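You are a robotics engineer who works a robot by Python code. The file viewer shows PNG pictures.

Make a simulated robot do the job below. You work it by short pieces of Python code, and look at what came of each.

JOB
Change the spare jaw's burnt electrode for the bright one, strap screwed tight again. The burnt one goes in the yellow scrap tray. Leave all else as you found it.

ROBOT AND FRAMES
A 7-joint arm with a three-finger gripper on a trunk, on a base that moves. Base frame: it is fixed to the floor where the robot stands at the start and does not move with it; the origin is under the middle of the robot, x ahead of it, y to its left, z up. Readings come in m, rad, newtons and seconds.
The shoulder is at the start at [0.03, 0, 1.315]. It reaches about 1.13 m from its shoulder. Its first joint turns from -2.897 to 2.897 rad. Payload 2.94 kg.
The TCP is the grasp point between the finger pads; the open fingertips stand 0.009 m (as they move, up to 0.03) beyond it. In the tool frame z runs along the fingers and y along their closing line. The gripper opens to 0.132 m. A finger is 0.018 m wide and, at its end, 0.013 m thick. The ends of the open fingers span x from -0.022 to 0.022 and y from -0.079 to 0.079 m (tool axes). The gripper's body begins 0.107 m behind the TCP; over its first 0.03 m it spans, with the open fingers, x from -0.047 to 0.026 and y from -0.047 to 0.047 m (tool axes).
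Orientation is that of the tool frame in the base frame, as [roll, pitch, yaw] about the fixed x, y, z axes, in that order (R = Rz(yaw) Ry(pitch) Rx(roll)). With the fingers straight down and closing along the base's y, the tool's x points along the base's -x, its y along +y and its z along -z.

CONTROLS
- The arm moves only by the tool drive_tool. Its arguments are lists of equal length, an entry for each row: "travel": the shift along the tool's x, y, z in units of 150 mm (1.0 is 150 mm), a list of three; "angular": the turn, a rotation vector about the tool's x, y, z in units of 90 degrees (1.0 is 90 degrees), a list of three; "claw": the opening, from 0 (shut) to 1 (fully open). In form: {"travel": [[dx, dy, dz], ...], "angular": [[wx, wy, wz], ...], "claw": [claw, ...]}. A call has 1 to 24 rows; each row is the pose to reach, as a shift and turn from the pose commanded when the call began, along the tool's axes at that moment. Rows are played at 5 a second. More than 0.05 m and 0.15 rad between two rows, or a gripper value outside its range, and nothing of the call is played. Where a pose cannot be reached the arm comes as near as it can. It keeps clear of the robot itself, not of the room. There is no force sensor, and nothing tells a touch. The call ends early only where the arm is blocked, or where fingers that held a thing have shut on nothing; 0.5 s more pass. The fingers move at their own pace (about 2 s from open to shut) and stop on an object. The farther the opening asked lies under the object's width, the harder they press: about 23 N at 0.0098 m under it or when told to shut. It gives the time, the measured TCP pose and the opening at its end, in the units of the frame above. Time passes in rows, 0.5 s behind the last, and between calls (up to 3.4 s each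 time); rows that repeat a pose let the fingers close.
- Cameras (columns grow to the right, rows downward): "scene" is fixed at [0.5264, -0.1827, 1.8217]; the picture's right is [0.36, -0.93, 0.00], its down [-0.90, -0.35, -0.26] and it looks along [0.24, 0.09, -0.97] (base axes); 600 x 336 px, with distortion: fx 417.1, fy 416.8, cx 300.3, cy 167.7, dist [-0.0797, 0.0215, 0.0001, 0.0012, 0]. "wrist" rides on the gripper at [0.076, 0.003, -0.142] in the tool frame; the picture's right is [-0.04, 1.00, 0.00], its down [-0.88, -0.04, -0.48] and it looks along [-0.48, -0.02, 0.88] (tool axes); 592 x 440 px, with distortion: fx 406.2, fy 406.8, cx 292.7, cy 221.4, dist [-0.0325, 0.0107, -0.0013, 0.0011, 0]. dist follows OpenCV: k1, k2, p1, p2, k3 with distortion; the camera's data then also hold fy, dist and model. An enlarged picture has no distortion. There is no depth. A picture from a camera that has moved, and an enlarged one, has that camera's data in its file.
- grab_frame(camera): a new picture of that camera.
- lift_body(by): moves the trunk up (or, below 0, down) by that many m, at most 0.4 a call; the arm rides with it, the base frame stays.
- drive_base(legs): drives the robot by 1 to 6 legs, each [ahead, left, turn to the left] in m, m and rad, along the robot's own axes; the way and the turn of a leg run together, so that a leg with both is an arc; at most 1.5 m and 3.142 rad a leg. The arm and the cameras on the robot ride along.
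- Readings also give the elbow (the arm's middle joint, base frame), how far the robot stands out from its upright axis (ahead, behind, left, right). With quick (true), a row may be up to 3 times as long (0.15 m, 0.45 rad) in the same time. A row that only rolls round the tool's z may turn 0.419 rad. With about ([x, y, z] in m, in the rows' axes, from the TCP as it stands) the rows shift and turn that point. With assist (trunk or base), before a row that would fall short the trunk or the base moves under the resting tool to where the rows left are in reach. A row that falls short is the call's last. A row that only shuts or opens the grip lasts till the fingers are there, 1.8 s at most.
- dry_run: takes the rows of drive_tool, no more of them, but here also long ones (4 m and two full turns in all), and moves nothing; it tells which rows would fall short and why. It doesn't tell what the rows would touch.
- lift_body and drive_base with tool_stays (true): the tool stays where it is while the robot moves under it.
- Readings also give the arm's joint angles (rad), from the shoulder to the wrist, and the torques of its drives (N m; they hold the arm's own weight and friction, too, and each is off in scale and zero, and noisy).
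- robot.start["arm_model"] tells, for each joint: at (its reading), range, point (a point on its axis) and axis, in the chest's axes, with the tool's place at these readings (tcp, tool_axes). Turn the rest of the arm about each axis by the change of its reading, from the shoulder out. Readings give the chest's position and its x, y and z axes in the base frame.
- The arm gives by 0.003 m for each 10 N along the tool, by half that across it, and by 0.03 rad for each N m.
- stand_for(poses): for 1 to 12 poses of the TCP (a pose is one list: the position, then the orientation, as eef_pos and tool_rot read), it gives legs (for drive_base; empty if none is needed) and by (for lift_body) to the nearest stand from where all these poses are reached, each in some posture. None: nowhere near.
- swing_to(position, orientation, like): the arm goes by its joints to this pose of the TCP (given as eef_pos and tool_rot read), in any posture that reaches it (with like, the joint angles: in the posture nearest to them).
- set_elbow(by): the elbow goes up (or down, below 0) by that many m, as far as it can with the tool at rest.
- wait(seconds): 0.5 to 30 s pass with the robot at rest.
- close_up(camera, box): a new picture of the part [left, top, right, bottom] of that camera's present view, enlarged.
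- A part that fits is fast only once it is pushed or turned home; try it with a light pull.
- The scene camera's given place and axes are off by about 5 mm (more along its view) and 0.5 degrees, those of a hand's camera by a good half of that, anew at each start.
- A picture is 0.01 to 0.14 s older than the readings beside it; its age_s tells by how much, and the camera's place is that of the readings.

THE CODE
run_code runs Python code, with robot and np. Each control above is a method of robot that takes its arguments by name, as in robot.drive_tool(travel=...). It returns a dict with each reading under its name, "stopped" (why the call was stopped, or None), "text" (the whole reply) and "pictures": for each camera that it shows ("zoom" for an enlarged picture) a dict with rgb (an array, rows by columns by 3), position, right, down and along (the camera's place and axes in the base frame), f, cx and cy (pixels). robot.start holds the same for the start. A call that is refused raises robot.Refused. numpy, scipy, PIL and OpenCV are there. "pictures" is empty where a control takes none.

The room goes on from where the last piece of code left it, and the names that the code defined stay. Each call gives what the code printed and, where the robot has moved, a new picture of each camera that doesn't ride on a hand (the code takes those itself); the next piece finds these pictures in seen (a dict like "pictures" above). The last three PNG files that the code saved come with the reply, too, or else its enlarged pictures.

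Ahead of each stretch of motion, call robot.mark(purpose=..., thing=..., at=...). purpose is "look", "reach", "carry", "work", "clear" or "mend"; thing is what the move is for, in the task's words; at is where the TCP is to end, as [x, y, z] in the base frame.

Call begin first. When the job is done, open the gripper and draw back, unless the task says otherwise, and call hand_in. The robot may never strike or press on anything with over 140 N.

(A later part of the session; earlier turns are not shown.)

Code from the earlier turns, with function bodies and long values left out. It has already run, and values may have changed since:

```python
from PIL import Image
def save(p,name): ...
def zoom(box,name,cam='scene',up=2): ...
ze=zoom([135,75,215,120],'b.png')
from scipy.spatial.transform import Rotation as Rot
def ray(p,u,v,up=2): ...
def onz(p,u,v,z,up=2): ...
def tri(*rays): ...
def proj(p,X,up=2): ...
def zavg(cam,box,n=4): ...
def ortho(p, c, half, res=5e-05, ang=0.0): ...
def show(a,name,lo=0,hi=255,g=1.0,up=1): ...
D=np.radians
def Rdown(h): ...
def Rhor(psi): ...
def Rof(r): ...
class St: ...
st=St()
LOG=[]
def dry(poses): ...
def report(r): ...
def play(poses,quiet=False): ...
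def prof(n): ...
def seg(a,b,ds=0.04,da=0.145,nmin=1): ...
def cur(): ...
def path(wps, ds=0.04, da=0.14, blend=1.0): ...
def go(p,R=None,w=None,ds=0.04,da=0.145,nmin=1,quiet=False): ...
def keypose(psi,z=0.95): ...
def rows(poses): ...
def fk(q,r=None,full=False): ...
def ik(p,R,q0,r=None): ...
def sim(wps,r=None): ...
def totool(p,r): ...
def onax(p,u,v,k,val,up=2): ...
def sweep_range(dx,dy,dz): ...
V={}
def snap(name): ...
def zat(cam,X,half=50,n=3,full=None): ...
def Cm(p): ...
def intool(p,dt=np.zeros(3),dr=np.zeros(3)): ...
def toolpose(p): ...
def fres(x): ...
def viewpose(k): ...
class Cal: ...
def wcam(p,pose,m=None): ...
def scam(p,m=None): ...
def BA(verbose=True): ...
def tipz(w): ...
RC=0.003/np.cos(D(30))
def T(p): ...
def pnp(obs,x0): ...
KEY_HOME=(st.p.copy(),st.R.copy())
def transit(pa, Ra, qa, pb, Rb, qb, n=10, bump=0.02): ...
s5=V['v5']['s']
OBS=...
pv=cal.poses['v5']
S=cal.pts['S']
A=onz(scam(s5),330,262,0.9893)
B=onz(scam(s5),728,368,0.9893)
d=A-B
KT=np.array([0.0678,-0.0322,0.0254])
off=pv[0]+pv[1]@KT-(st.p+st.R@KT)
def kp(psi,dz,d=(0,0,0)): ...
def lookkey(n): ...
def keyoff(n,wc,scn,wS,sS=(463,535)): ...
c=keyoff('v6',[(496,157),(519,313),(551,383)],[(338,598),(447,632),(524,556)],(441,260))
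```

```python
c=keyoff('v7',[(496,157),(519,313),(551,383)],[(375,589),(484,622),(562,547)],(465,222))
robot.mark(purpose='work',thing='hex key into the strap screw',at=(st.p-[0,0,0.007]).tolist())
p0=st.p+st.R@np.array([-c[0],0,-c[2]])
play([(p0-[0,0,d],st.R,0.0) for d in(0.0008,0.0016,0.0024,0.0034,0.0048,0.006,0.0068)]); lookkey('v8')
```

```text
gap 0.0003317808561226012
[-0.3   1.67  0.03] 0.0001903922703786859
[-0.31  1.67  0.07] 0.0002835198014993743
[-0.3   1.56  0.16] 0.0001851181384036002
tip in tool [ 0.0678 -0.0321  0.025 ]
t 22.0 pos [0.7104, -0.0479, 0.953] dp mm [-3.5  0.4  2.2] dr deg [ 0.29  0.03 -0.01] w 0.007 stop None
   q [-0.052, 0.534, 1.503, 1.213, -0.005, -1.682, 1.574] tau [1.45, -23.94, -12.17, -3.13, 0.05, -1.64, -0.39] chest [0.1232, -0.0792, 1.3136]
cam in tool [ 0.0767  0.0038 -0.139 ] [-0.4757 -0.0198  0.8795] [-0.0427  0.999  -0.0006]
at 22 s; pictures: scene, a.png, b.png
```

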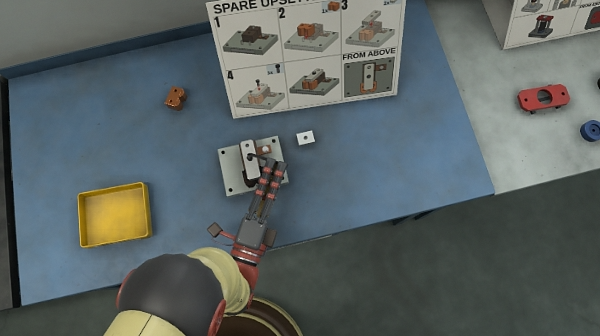

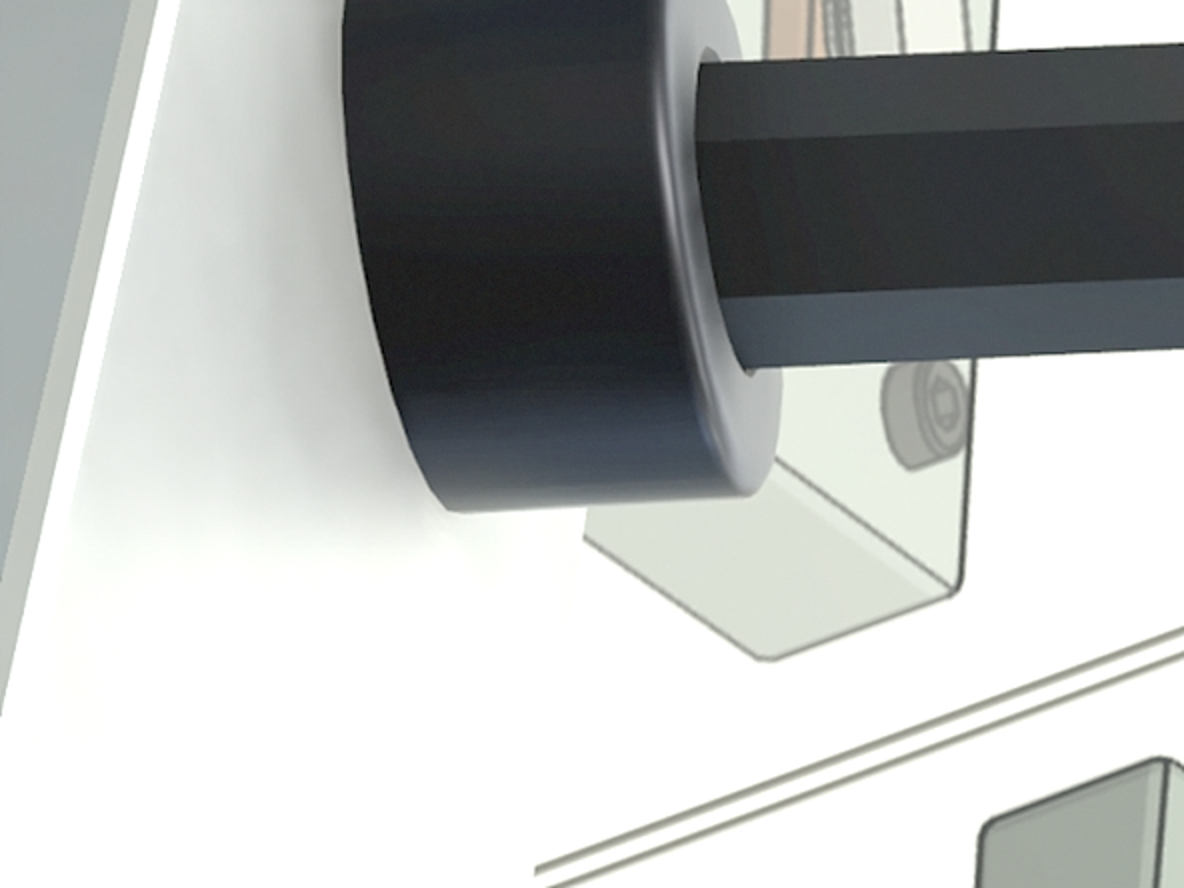

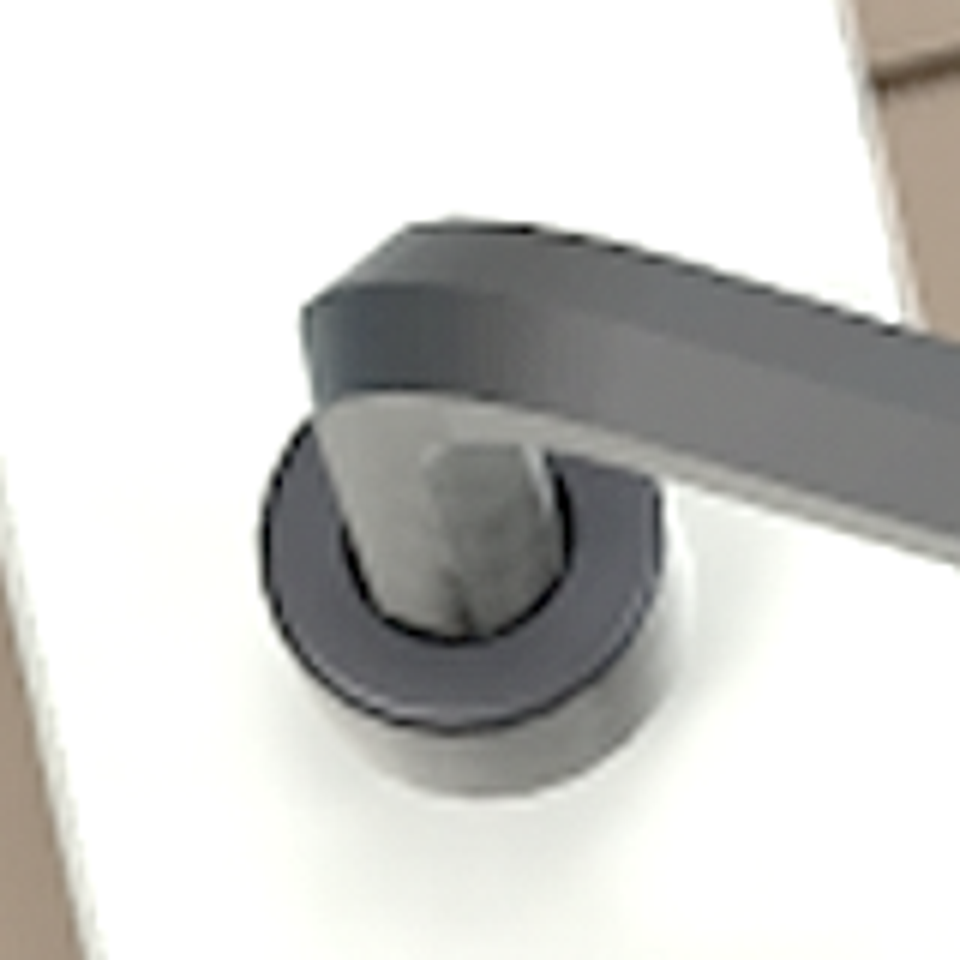

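```python
KT=np.array([0.0678,-0.0322,0.025]); PIV=st.p+st.R@KT; st.psi=3.4
def turnrows(ps,step=4.0,dz=0.0):
    n=max(2,int(np.ceil(abs(ps-st.psi)/step))+1);out=[]
    for t in prof(n):
        R=Rhor(st.psi+(ps-st.psi)*t);out.append((PIV+[0,0,dz*t]-R@KT,R,0.0))
    return out
def turn(ps,step=4.0,dz=0.0):
    global PIV
    P=turnrows(ps,step,dz);play(P);st.psi=ps;PIV=PIV+[0,0,dz]
def lookturn(n):
    snap(n);V[n]['load']=True
    V[n]['a']=zavg('wrist',[130,0,450,238],2);show(V[n]['a']['avg'],'a.png',0,160,.6,2)
    V[n]['s']=zavg('scene',[205,115,305,171],3)
    c=S+[0,0,0.0272]-0.035*st.R[:,0]
    o=ortho(scam(V[n]['s']),c,0.06,0.0001,D(st.psi))[450:800].copy();o[149:151,::8]=[255,0,0];o[::8,249:251]=[255,0,0];show(o,'b.png',0,200,.6)
lookturn('t0');Image.open('b.png').save('c.png')
robot.mark(purpose='work',thing='loosen the strap screw with the hex key',at=(PIV-Rhor(90)@KT).tolist())
turn(16,3);lookturn('t1')
```

```text
cam in tool [ 0.0767  0.0038 -0.139 ] [-0.4757 -0.0198  0.8795] [-0.0427  0.999  -0.0006]
t 23.4 pos [0.7266, -0.0493, 0.9529] dp mm [-2.9  1.9  2.1] dr deg [ 0.19 -0.05 -0.35] w 0.007 stop None
   q [0.136, 0.56, 1.466, 1.173, -0.41, -1.63, 1.552] tau [1.24, -26.32, -13.59, -3.47, 0.01, -1.54, -0.33] chest [0.1233, -0.0801, 1.3146]
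cam in tool [ 0.0743  0.0032 -0.1405] [-0.4733 -0.0205  0.8808] [-0.0436  0.999  -0.0002]
at 23 s; pictures: scene, c.png, a.png, b.png
```

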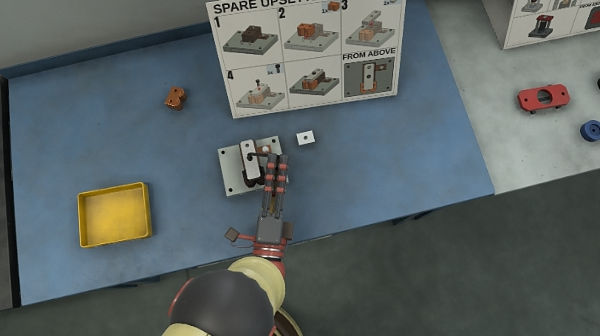

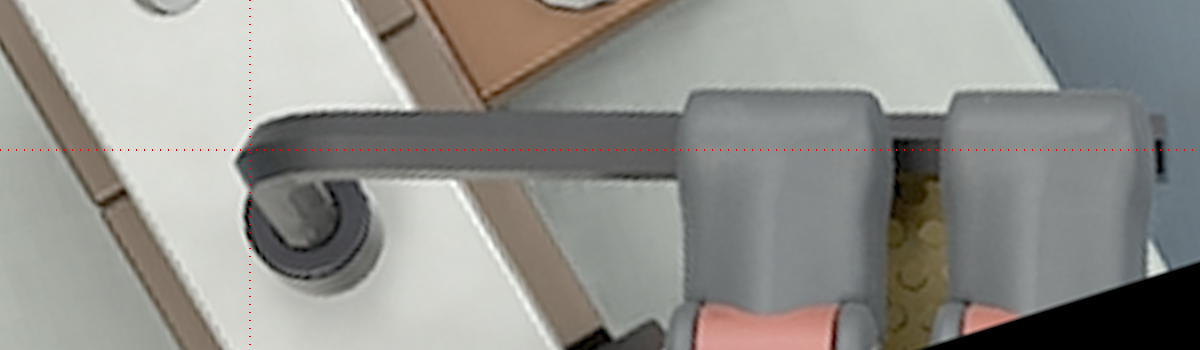

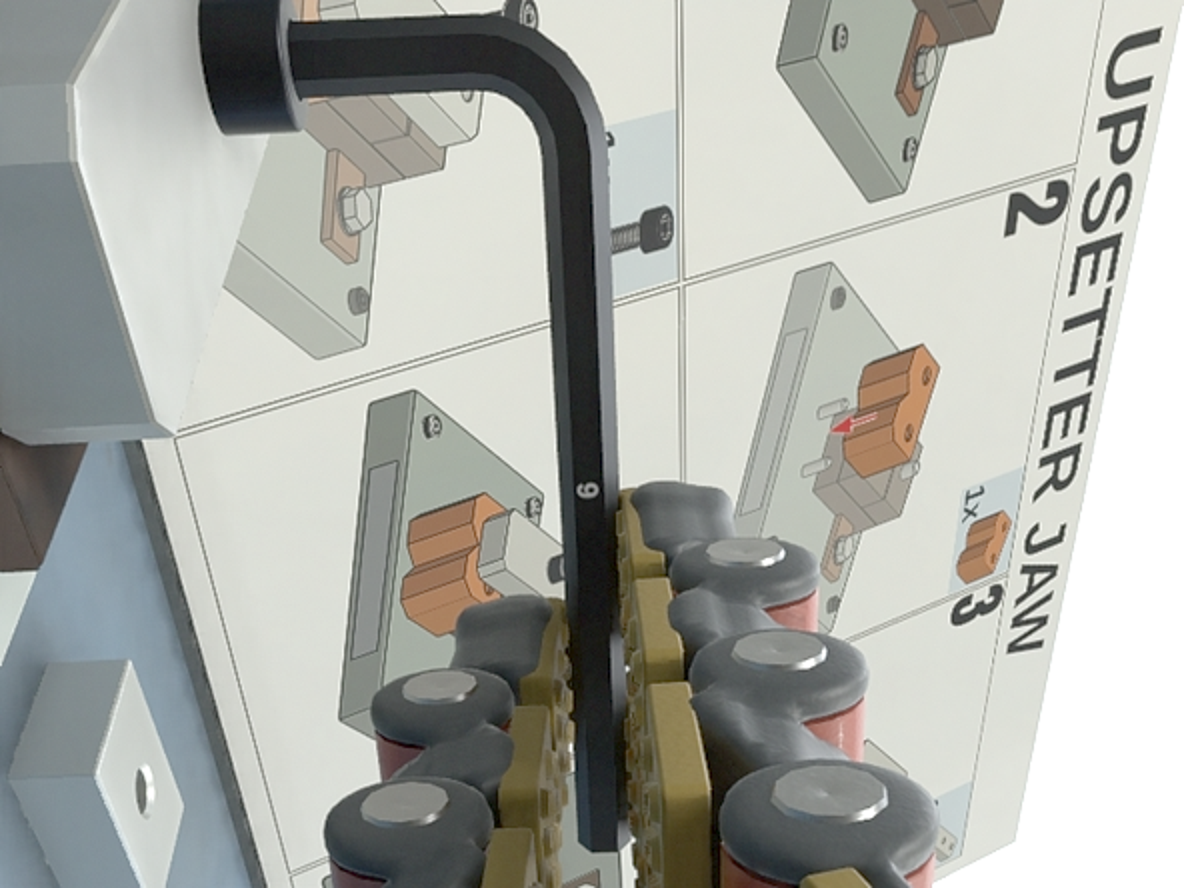

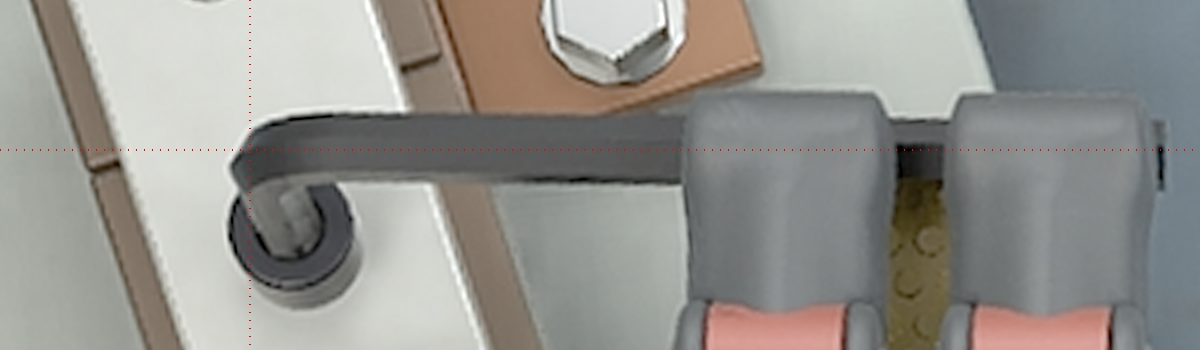

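```python
turn(40,4);lookturn('t2')
V['t2']['h']=zavg('wrist',[160,0,240,60],4);show(V['t2']['h']['avg'],'c.png',0,120,.6,2)
```

```text
t 25.3 pos [0.7566, -0.047, 0.9537] dp mm [-2.6  0.2  2.9] dr deg [0.05 0.21 0.  ] w 0.007 stop None
   q [0.335, 0.675, 1.311, 1.026, -1.035, -1.506, 1.682] tau [3.35, -30.76, -15.67, -6.48, 1.06, -2.1, -0.34] chest [0.1237, -0.0803, 1.3146]
cam in tool [ 0.0762  0.0024 -0.1401] [-0.4753 -0.0216  0.8795] [-0.0443  0.999   0.0005]
at 25 s; pictures: scene, a.png, b.png, c.png
```

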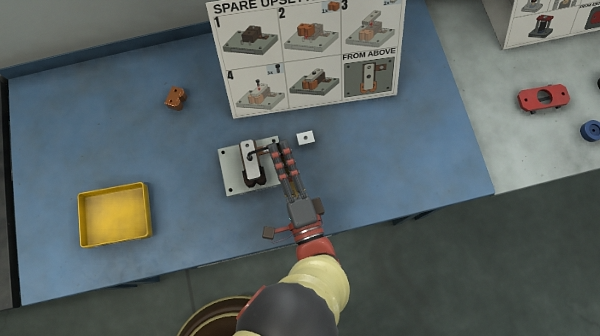

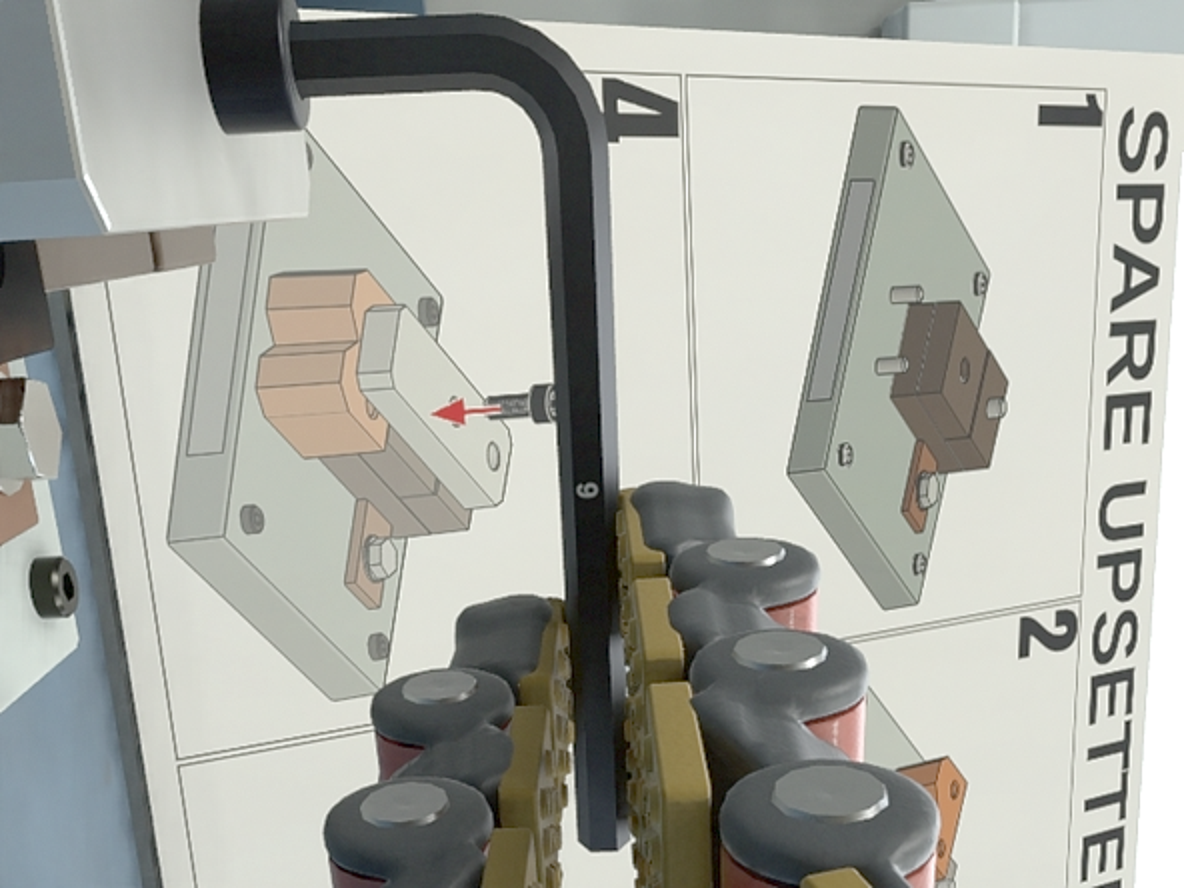

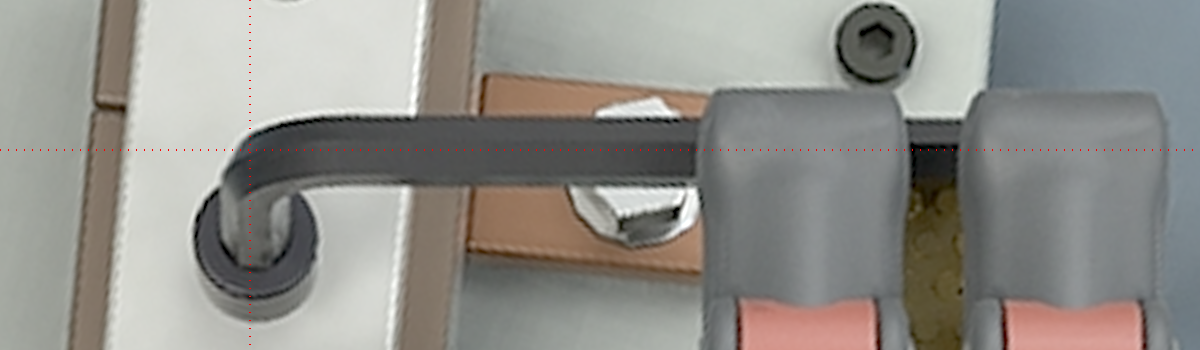

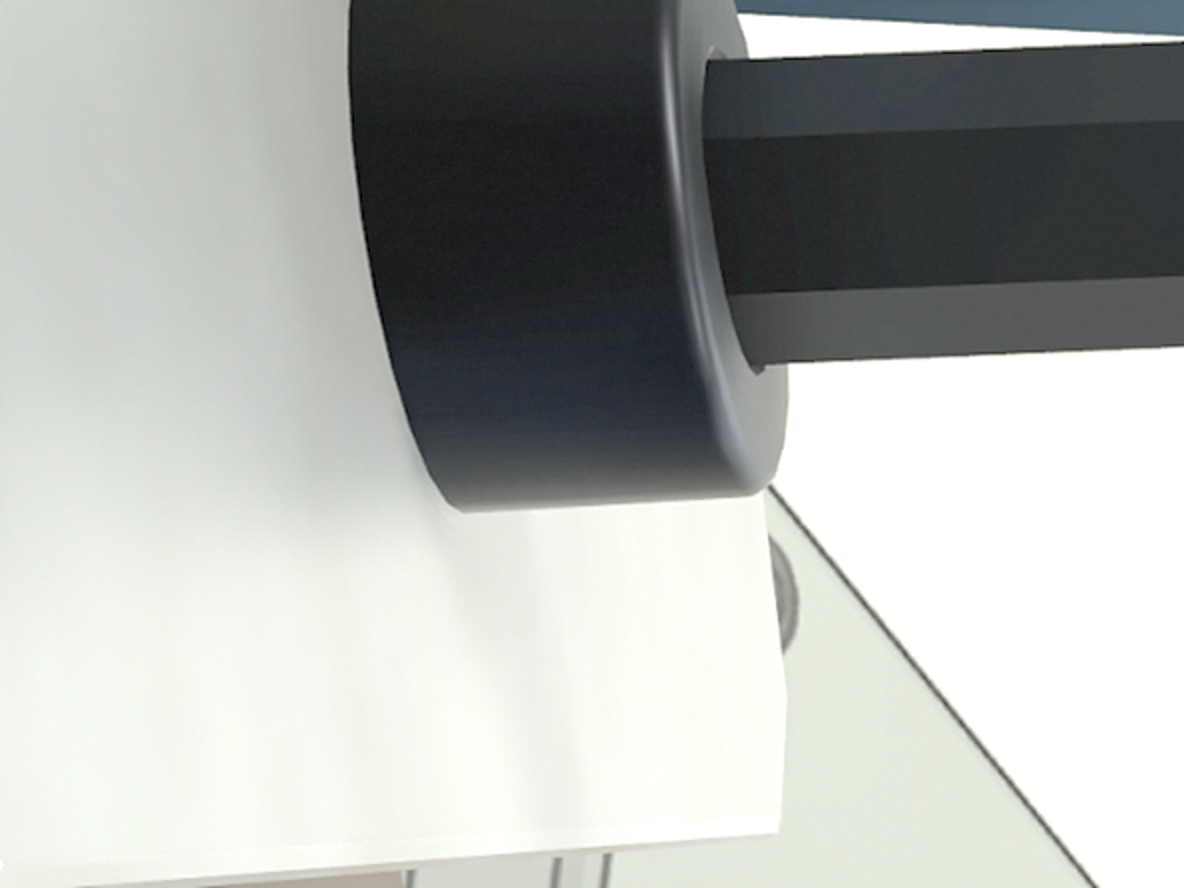

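```python
PIV=PIV+0.0007*st.R[:,0]
r=dry(turnrows(93,5))
turn(93,5,0.0003);lookturn('t3')
a=np.hstack([V['t0']['s']['avg'][100:332,170:380],V['t1']['s']['avg'][100:332,170:380],V['t2']['s']['avg'][100:332,170:380],V['t3']['s']['avg'][100:332,170:380]]);show(a,'c.png',0,220,.7,2)
```

```text
every row is in reach
t 28.0 pos [0.8018, -0.0012, 0.9528] dp mm [-1.6 -1.2  1.7] dr deg [-0.05  0.63  0.3 ] w 0.007 stop None
   q [0.278, 1.257, 0.714, 0.511, -1.84, -1.772, 2.208] tau [0.65, -41.92, -19.83, -10.1, 1.87, -1.01, -0.46] chest [0.1266, -0.0811, 1.314]
cam in tool [ 0.0748  0.0041 -0.1415] [-0.4754 -0.021   0.8795] [-0.043   0.999   0.0006]
at 28 s; pictures: scene, a.png, b.png, c.png
```

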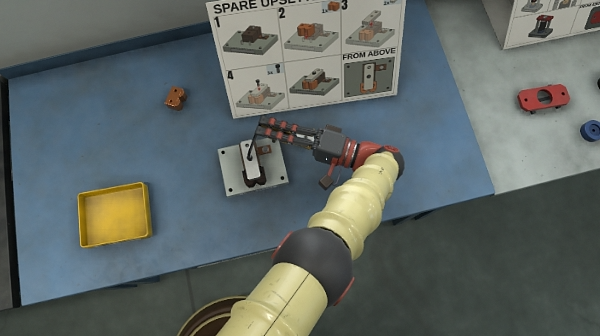

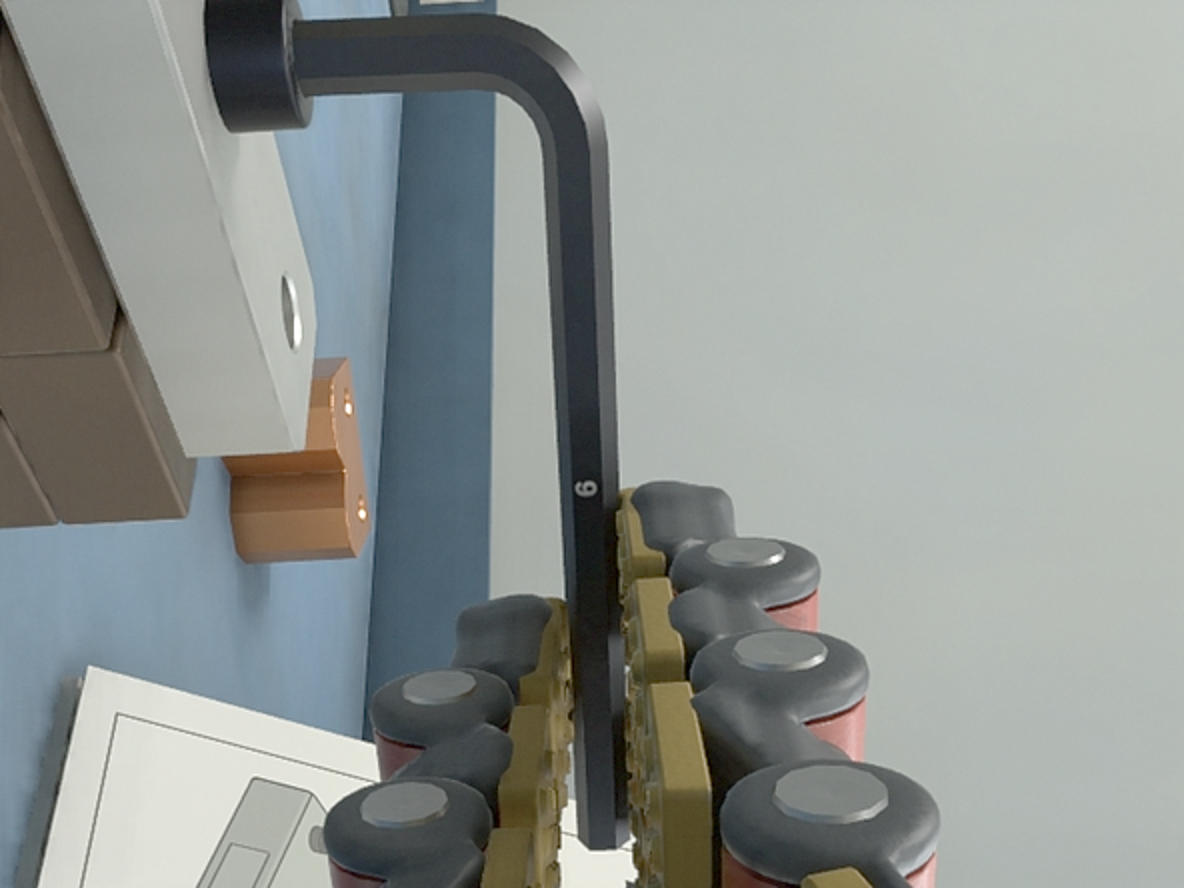

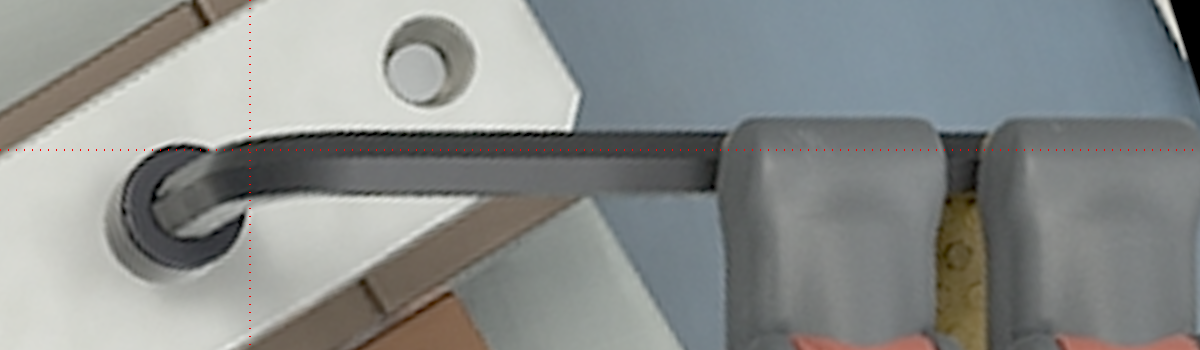

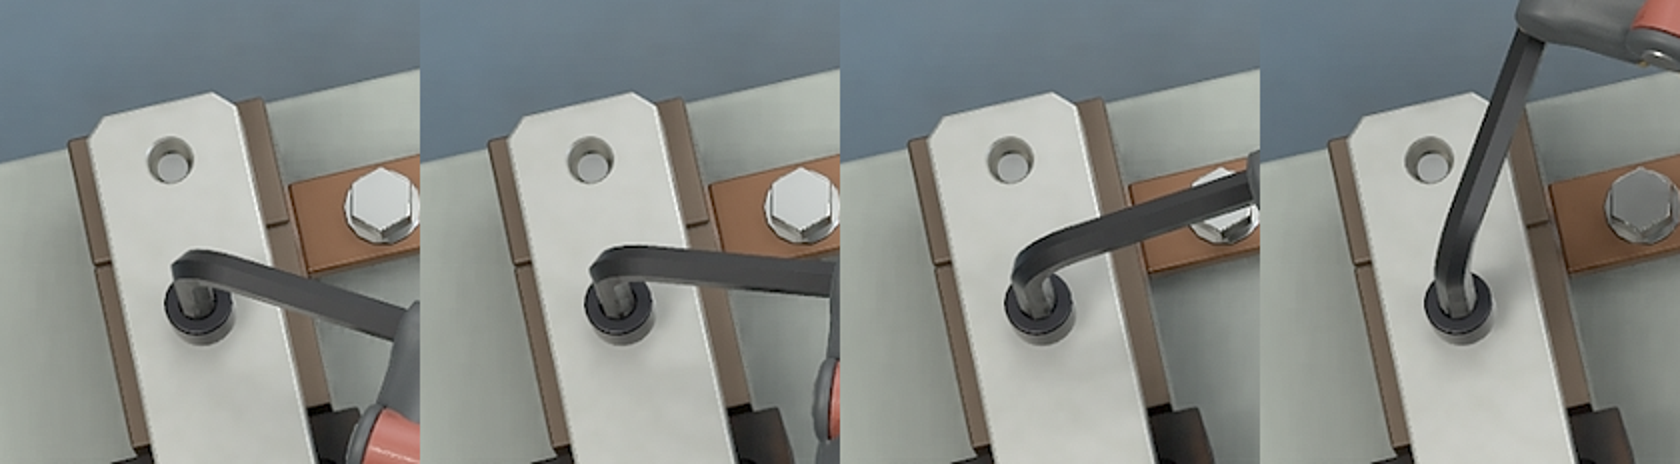

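```python
V['t3']['e']=zavg('wrist',[150,65,280,162],3);show(V['t3']['e']['avg'],'a.png',0,200,.7,2)
def Rplane(p,pitch,h):
    ch=np.array([0.1255,-0.0805])+[0.026,0.002];az=np.arctan2(p[1]-ch[1],p[0]-ch[0])
    return Rot.from_euler('ZY',[az,-D(pitch)]).as_matrix()@Rdown(h)
ph,Rh=KEY_HOME
def wp(p,pitch,h,w=0.0): return (np.array(p,float),Rplane(p,pitch,h),w)
up=st.p+[-0.001,0,0.012]
W=[(up+[0,0,0.03],st.R,0.0),wp([0.80,-0.16,0.99],48,48),wp([0.81,-0.20,0.975],32,36),wp([0.82,-0.24,0.955],16,24),(ph+[0,0,0.05],Rh,0.0),(ph+[0,0,0.012],Rh,0.0)]
sim(W);r=dry(W)
```

```text
[ 0.802 -0.     0.993] [ 0.28  1.16  0.75  0.56 -1.83 -1.77  2.21] 0.0 elbow [ 0.54 -0.19  1.29]
[ 0.8  -0.16  0.99] [ 0.13  0.23  1.1   1.47 -0.   -0.5   2.31] 0.0001 elbow [ 0.43 -0.11  1.55]
[ 0.81  -0.2    0.975] [ 0.18  0.33  0.96  1.37 -0.01 -0.08  2.53] 0.0001 elbow [ 0.45 -0.13  1.55]
[ 0.82  -0.24   0.955] [ 0.24  1.01 -0.19  1.83  0.01  0.21  2.72] 0.0001 elbow [ 0.52 -0.17  1.56]
[ 0.828 -0.271  0.924] [ 0.28  1.2  -0.24  1.52  0.    0.67  2.91] 0.0 elbow [ 0.55 -0.19  1.49]
[ 0.828 -0.271  0.886] [ 0.28  1.26 -0.23  1.48  0.    0.63  2.91] 0.0 elbow [ 0.56 -0.19  1.46]
every row is in reach
at 28 s; pictures: scene, a.png
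```

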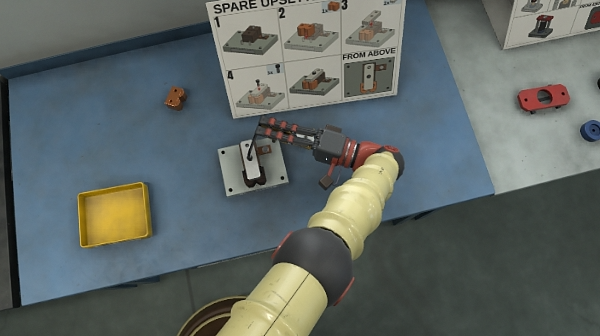

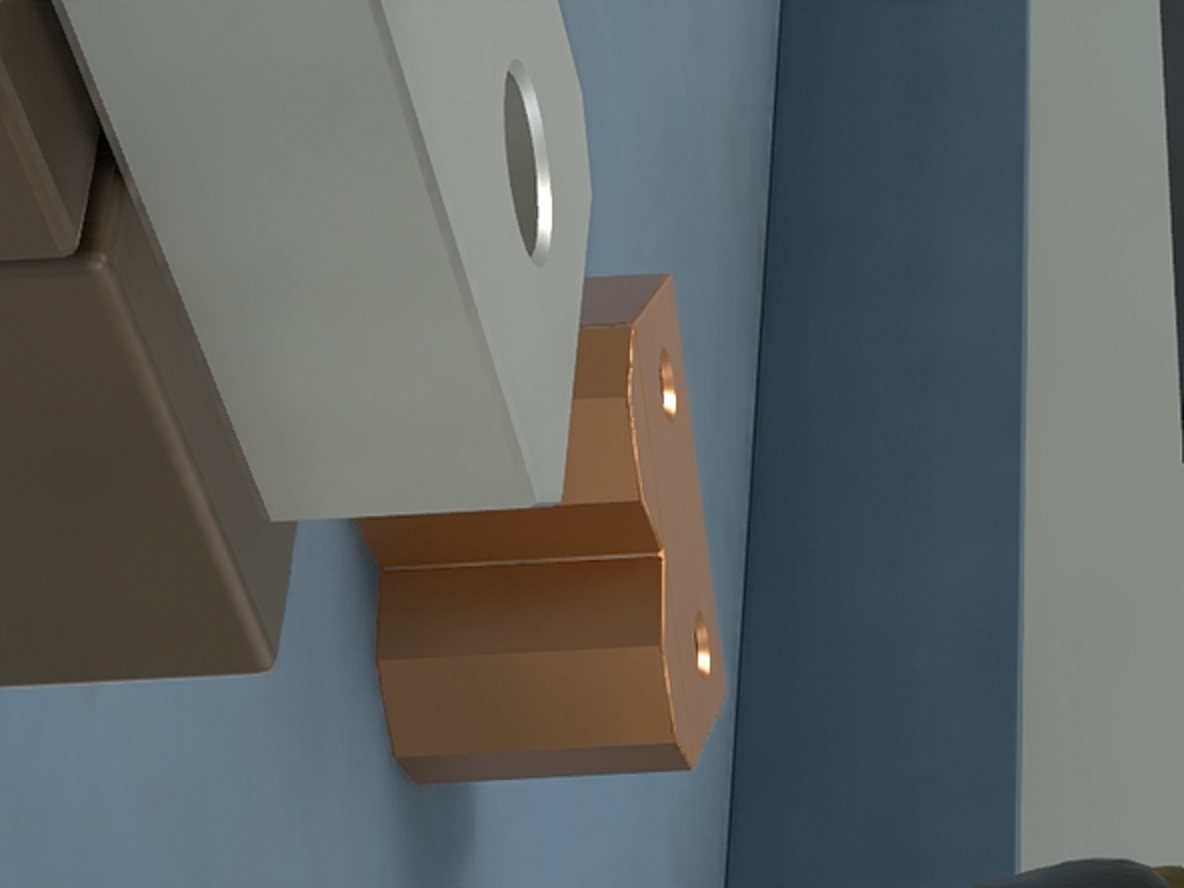

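```python
e3=V['t3']['e']
OBS+=[('PH','t3',e3,528,163),('PH','s',V['t3']['s'],170*2+1429-1260,200+161),('E1','t3',e3,668,385),('E1','s',ze,540,384),('E2','t3',e3,703,644),('E2','s',ze,607,231)]
def chain(pre,wps,**k):
    s=cur();st.p,st.R,st.w=pre[-1];P=path(wps,**k);st.p,st.R,st.w=s;return pre+P
pre=[(st.p+[-0.0005,0,d],st.R,0.0) for d in(0.002,0.005,0.010)]
P=chain(pre,W[:-1]+[(ph+[0,0,0.008],Rh,0.0)],ds=0.03,da=0.145);print(len(P))
robot.mark(purpose='carry',thing='hex key back to its place',at=ph.tolist())
play(P)
p=snap('v9');show(p['rgb'],'c.png',up=2)
V['v9']['a']=zavg('wrist',[185,0,325,105],3);show(V['v9']['a']['avg'],'a.png',0,200,.7,2)
def hexpic(name='b.png',z=None):
    s=zavg('scene',[235,138,285,166],8);show(ortho(scam(s),S if z is None else np.r_[S[:2],z],0.009,0.00003),name,0,70,.8);return s
s9=hexpic()
```

```text
31
t 36.1 pos [0.814, -0.2199, 0.967] dp mm [-14.5  50.8  85. ] dr deg [ -9.47 -21.87  20.13] w 0.0001 stop None
   q [0.206, 0.852, 0.002, 1.883, 0.534, -0.019, 2.096] tau [0.65, -36.83, -19.28, -8.36, -0.14, -1.04, -0.12] chest [0.1262, -0.0808, 1.3163]
cam in tool [ 0.0766  0.0028 -0.1421] [-0.4755 -0.0196  0.8795] [-0.0442  0.999  -0.0017]
at 36 s; pictures: scene, c.png, a.png, b.png
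```

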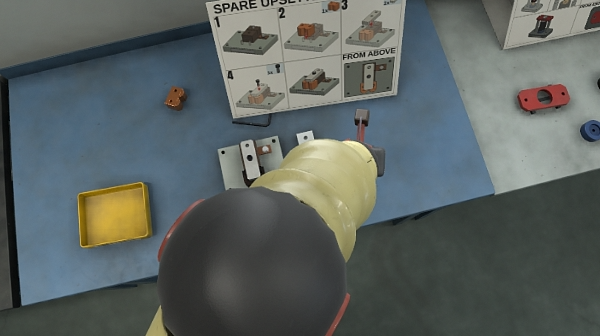

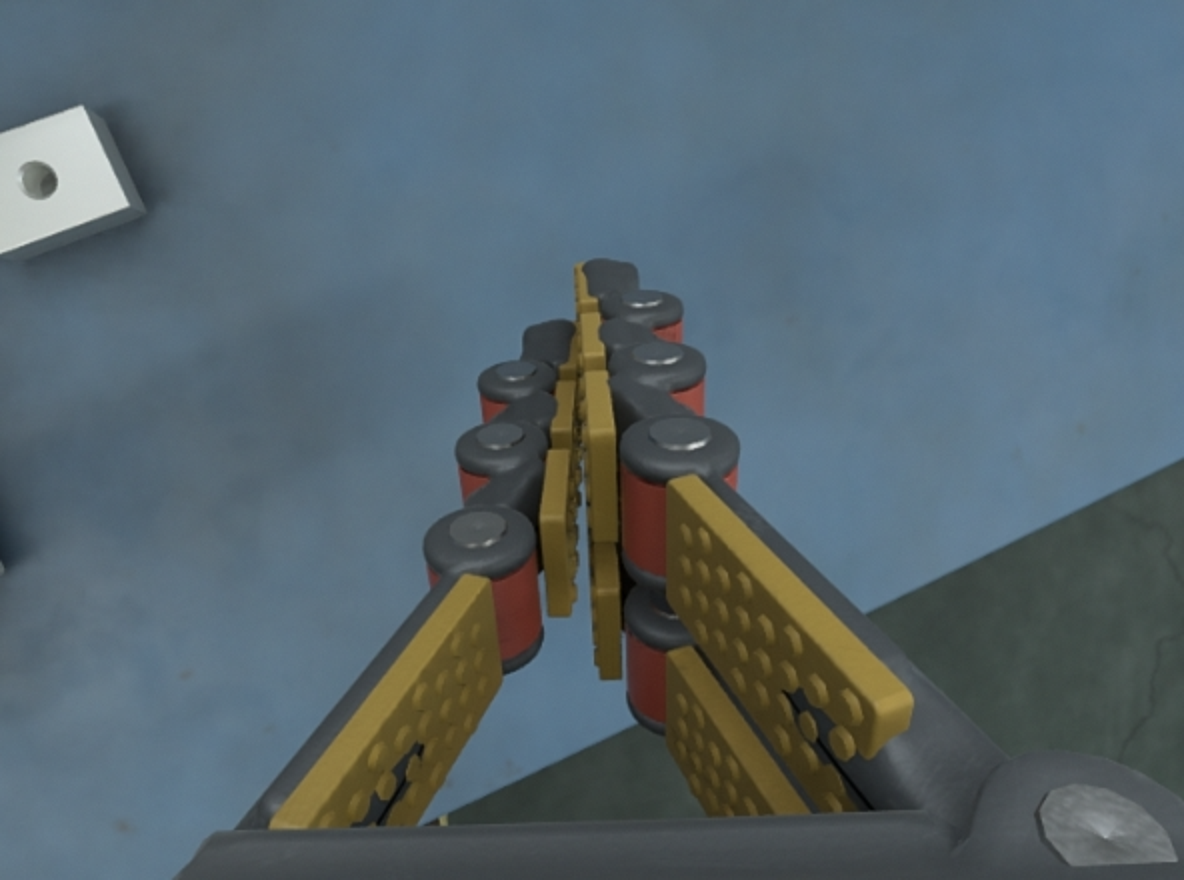

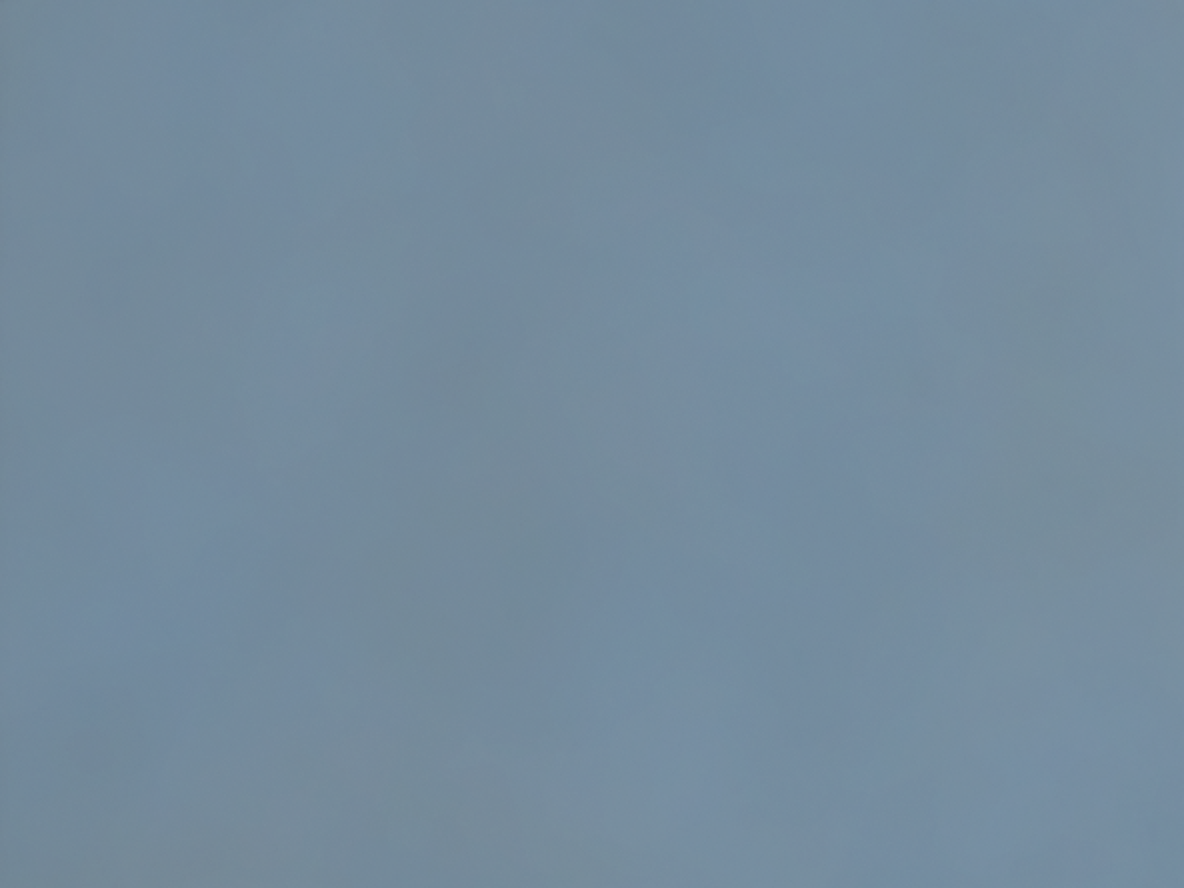

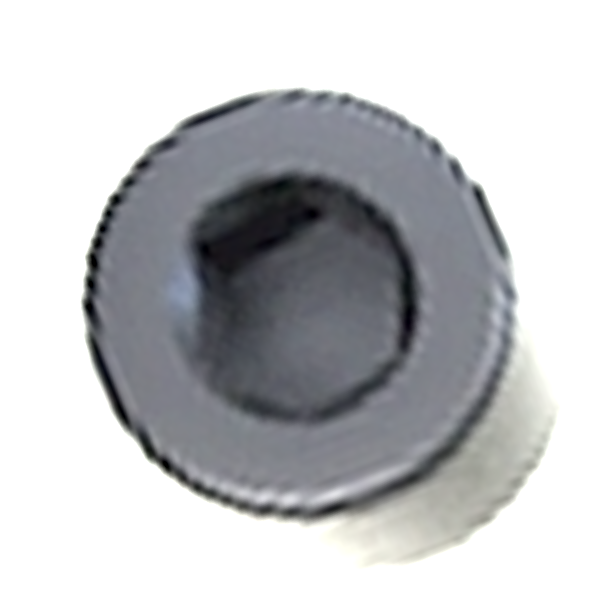

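```python
for l in LOG[-2:]:print(l[3]['text']);print(l[3].keys());print()
zk2=zavg('scene',[205,95,305,151],4);show(zk2['avg'],'a.png',0,200,.6,2)
V['v9']['cmd']=None
V['v9']['b']=zavg('wrist',[0,45,120,135],3);show(V['v9']['b']['avg'],'b.png',0,255,1,2)
zo=zavg('scene',[150,0,450,168],2);show(zo['avg'],'c.png',0,220,.7,2)
```

```text
time: 34.0
eef_pos: [0.8103, -0.2094, 0.9709]
tool_rot: [2.853, -0.396, 0.433]
gripper_width: 0.0001
joint angles: [0.188, 0.49, 0.67, 1.532, 0.365, -0.044, 2.211]
joint torques: [0.33, -34.53, -21.11, -9.84, -0.28, -1.17, -0.15]
elbow: [0.4729, -0.141, 1.5658]
joints allow a turn about the tool's z of: [3.142, -5.585]
trunk travel left (down, up): [-0.379, 0.161]
robot x, y, heading: [0.1188, -0.0804, 0.005]
stands out: [0.726, 0.29, 0.27, 0.27]
chest position: [0.1261, -0.0807, 1.3163]
chest axes: [[1.0, 0.0015, -0.0057], [-0.0015, 1.0, 0.0001], [0.0057, -0.0001, 1.0]]
dict_keys(['stopped', 'text', 'time', 'eef_pos', 'tool_rot', 'gripper_width', 'joint angles', 'joint torques', 'elbow', "joints allow a turn about the tool's z of", 'trunk travel left (down, up)', 'robot x, y, heading', 'stands out', 'chest position', 'chest axes'])

time: 36.1
eef_pos: [0.814, -0.2199, 0.967]
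tool_rot: [2.921, -0.353, 0.345]
gripper_width: 0.0001
joint angles: [0.206, 0.852, 0.002, 1.883, 0.534, -0.019, 2.096]
joint torques: [0.65, -36.83, -19.28, -8.36, -0.14, -1.04, -0.12]
elbow: [0.5066, -0.1535, 1.5814]
out of reach, approached as far as the arm can: row 1 (row 1: the arm can't take that pose from this posture; short by 0.005 m and 0.035 rad)
joints allow a turn about the tool's z of: [3.142, -5.76]
trunk travel left (down, up): [-0.379, 0.161]
robot x, y, heading: [0.1188, -0.0804, 0.005]
stands out: [0.727, 0.29, 0.27, 0.27]
chest position: [0.1262, -0.0808, 1.3163]
chest axes: [[1.0, 0.0016, -0.0058], [-0.0016, 1.0, 0.0002], [0.0058, -0.0002, 1.0]]
dict_keys(['stopped', 'text', 'time', 'eef_pos', 'tool_rot', 'gripper_width', 'joint angles', 'joint torques', 'elbow', 'out of reach, approached as far as the arm can', "joints allow a turn about the tool's z of", 'trunk travel left (down, up)', 'robot x, y, heading', 'stands out', 'chest position', 'chest axes'])
at 36 s; pictures: a.png, b.png, c.png
```

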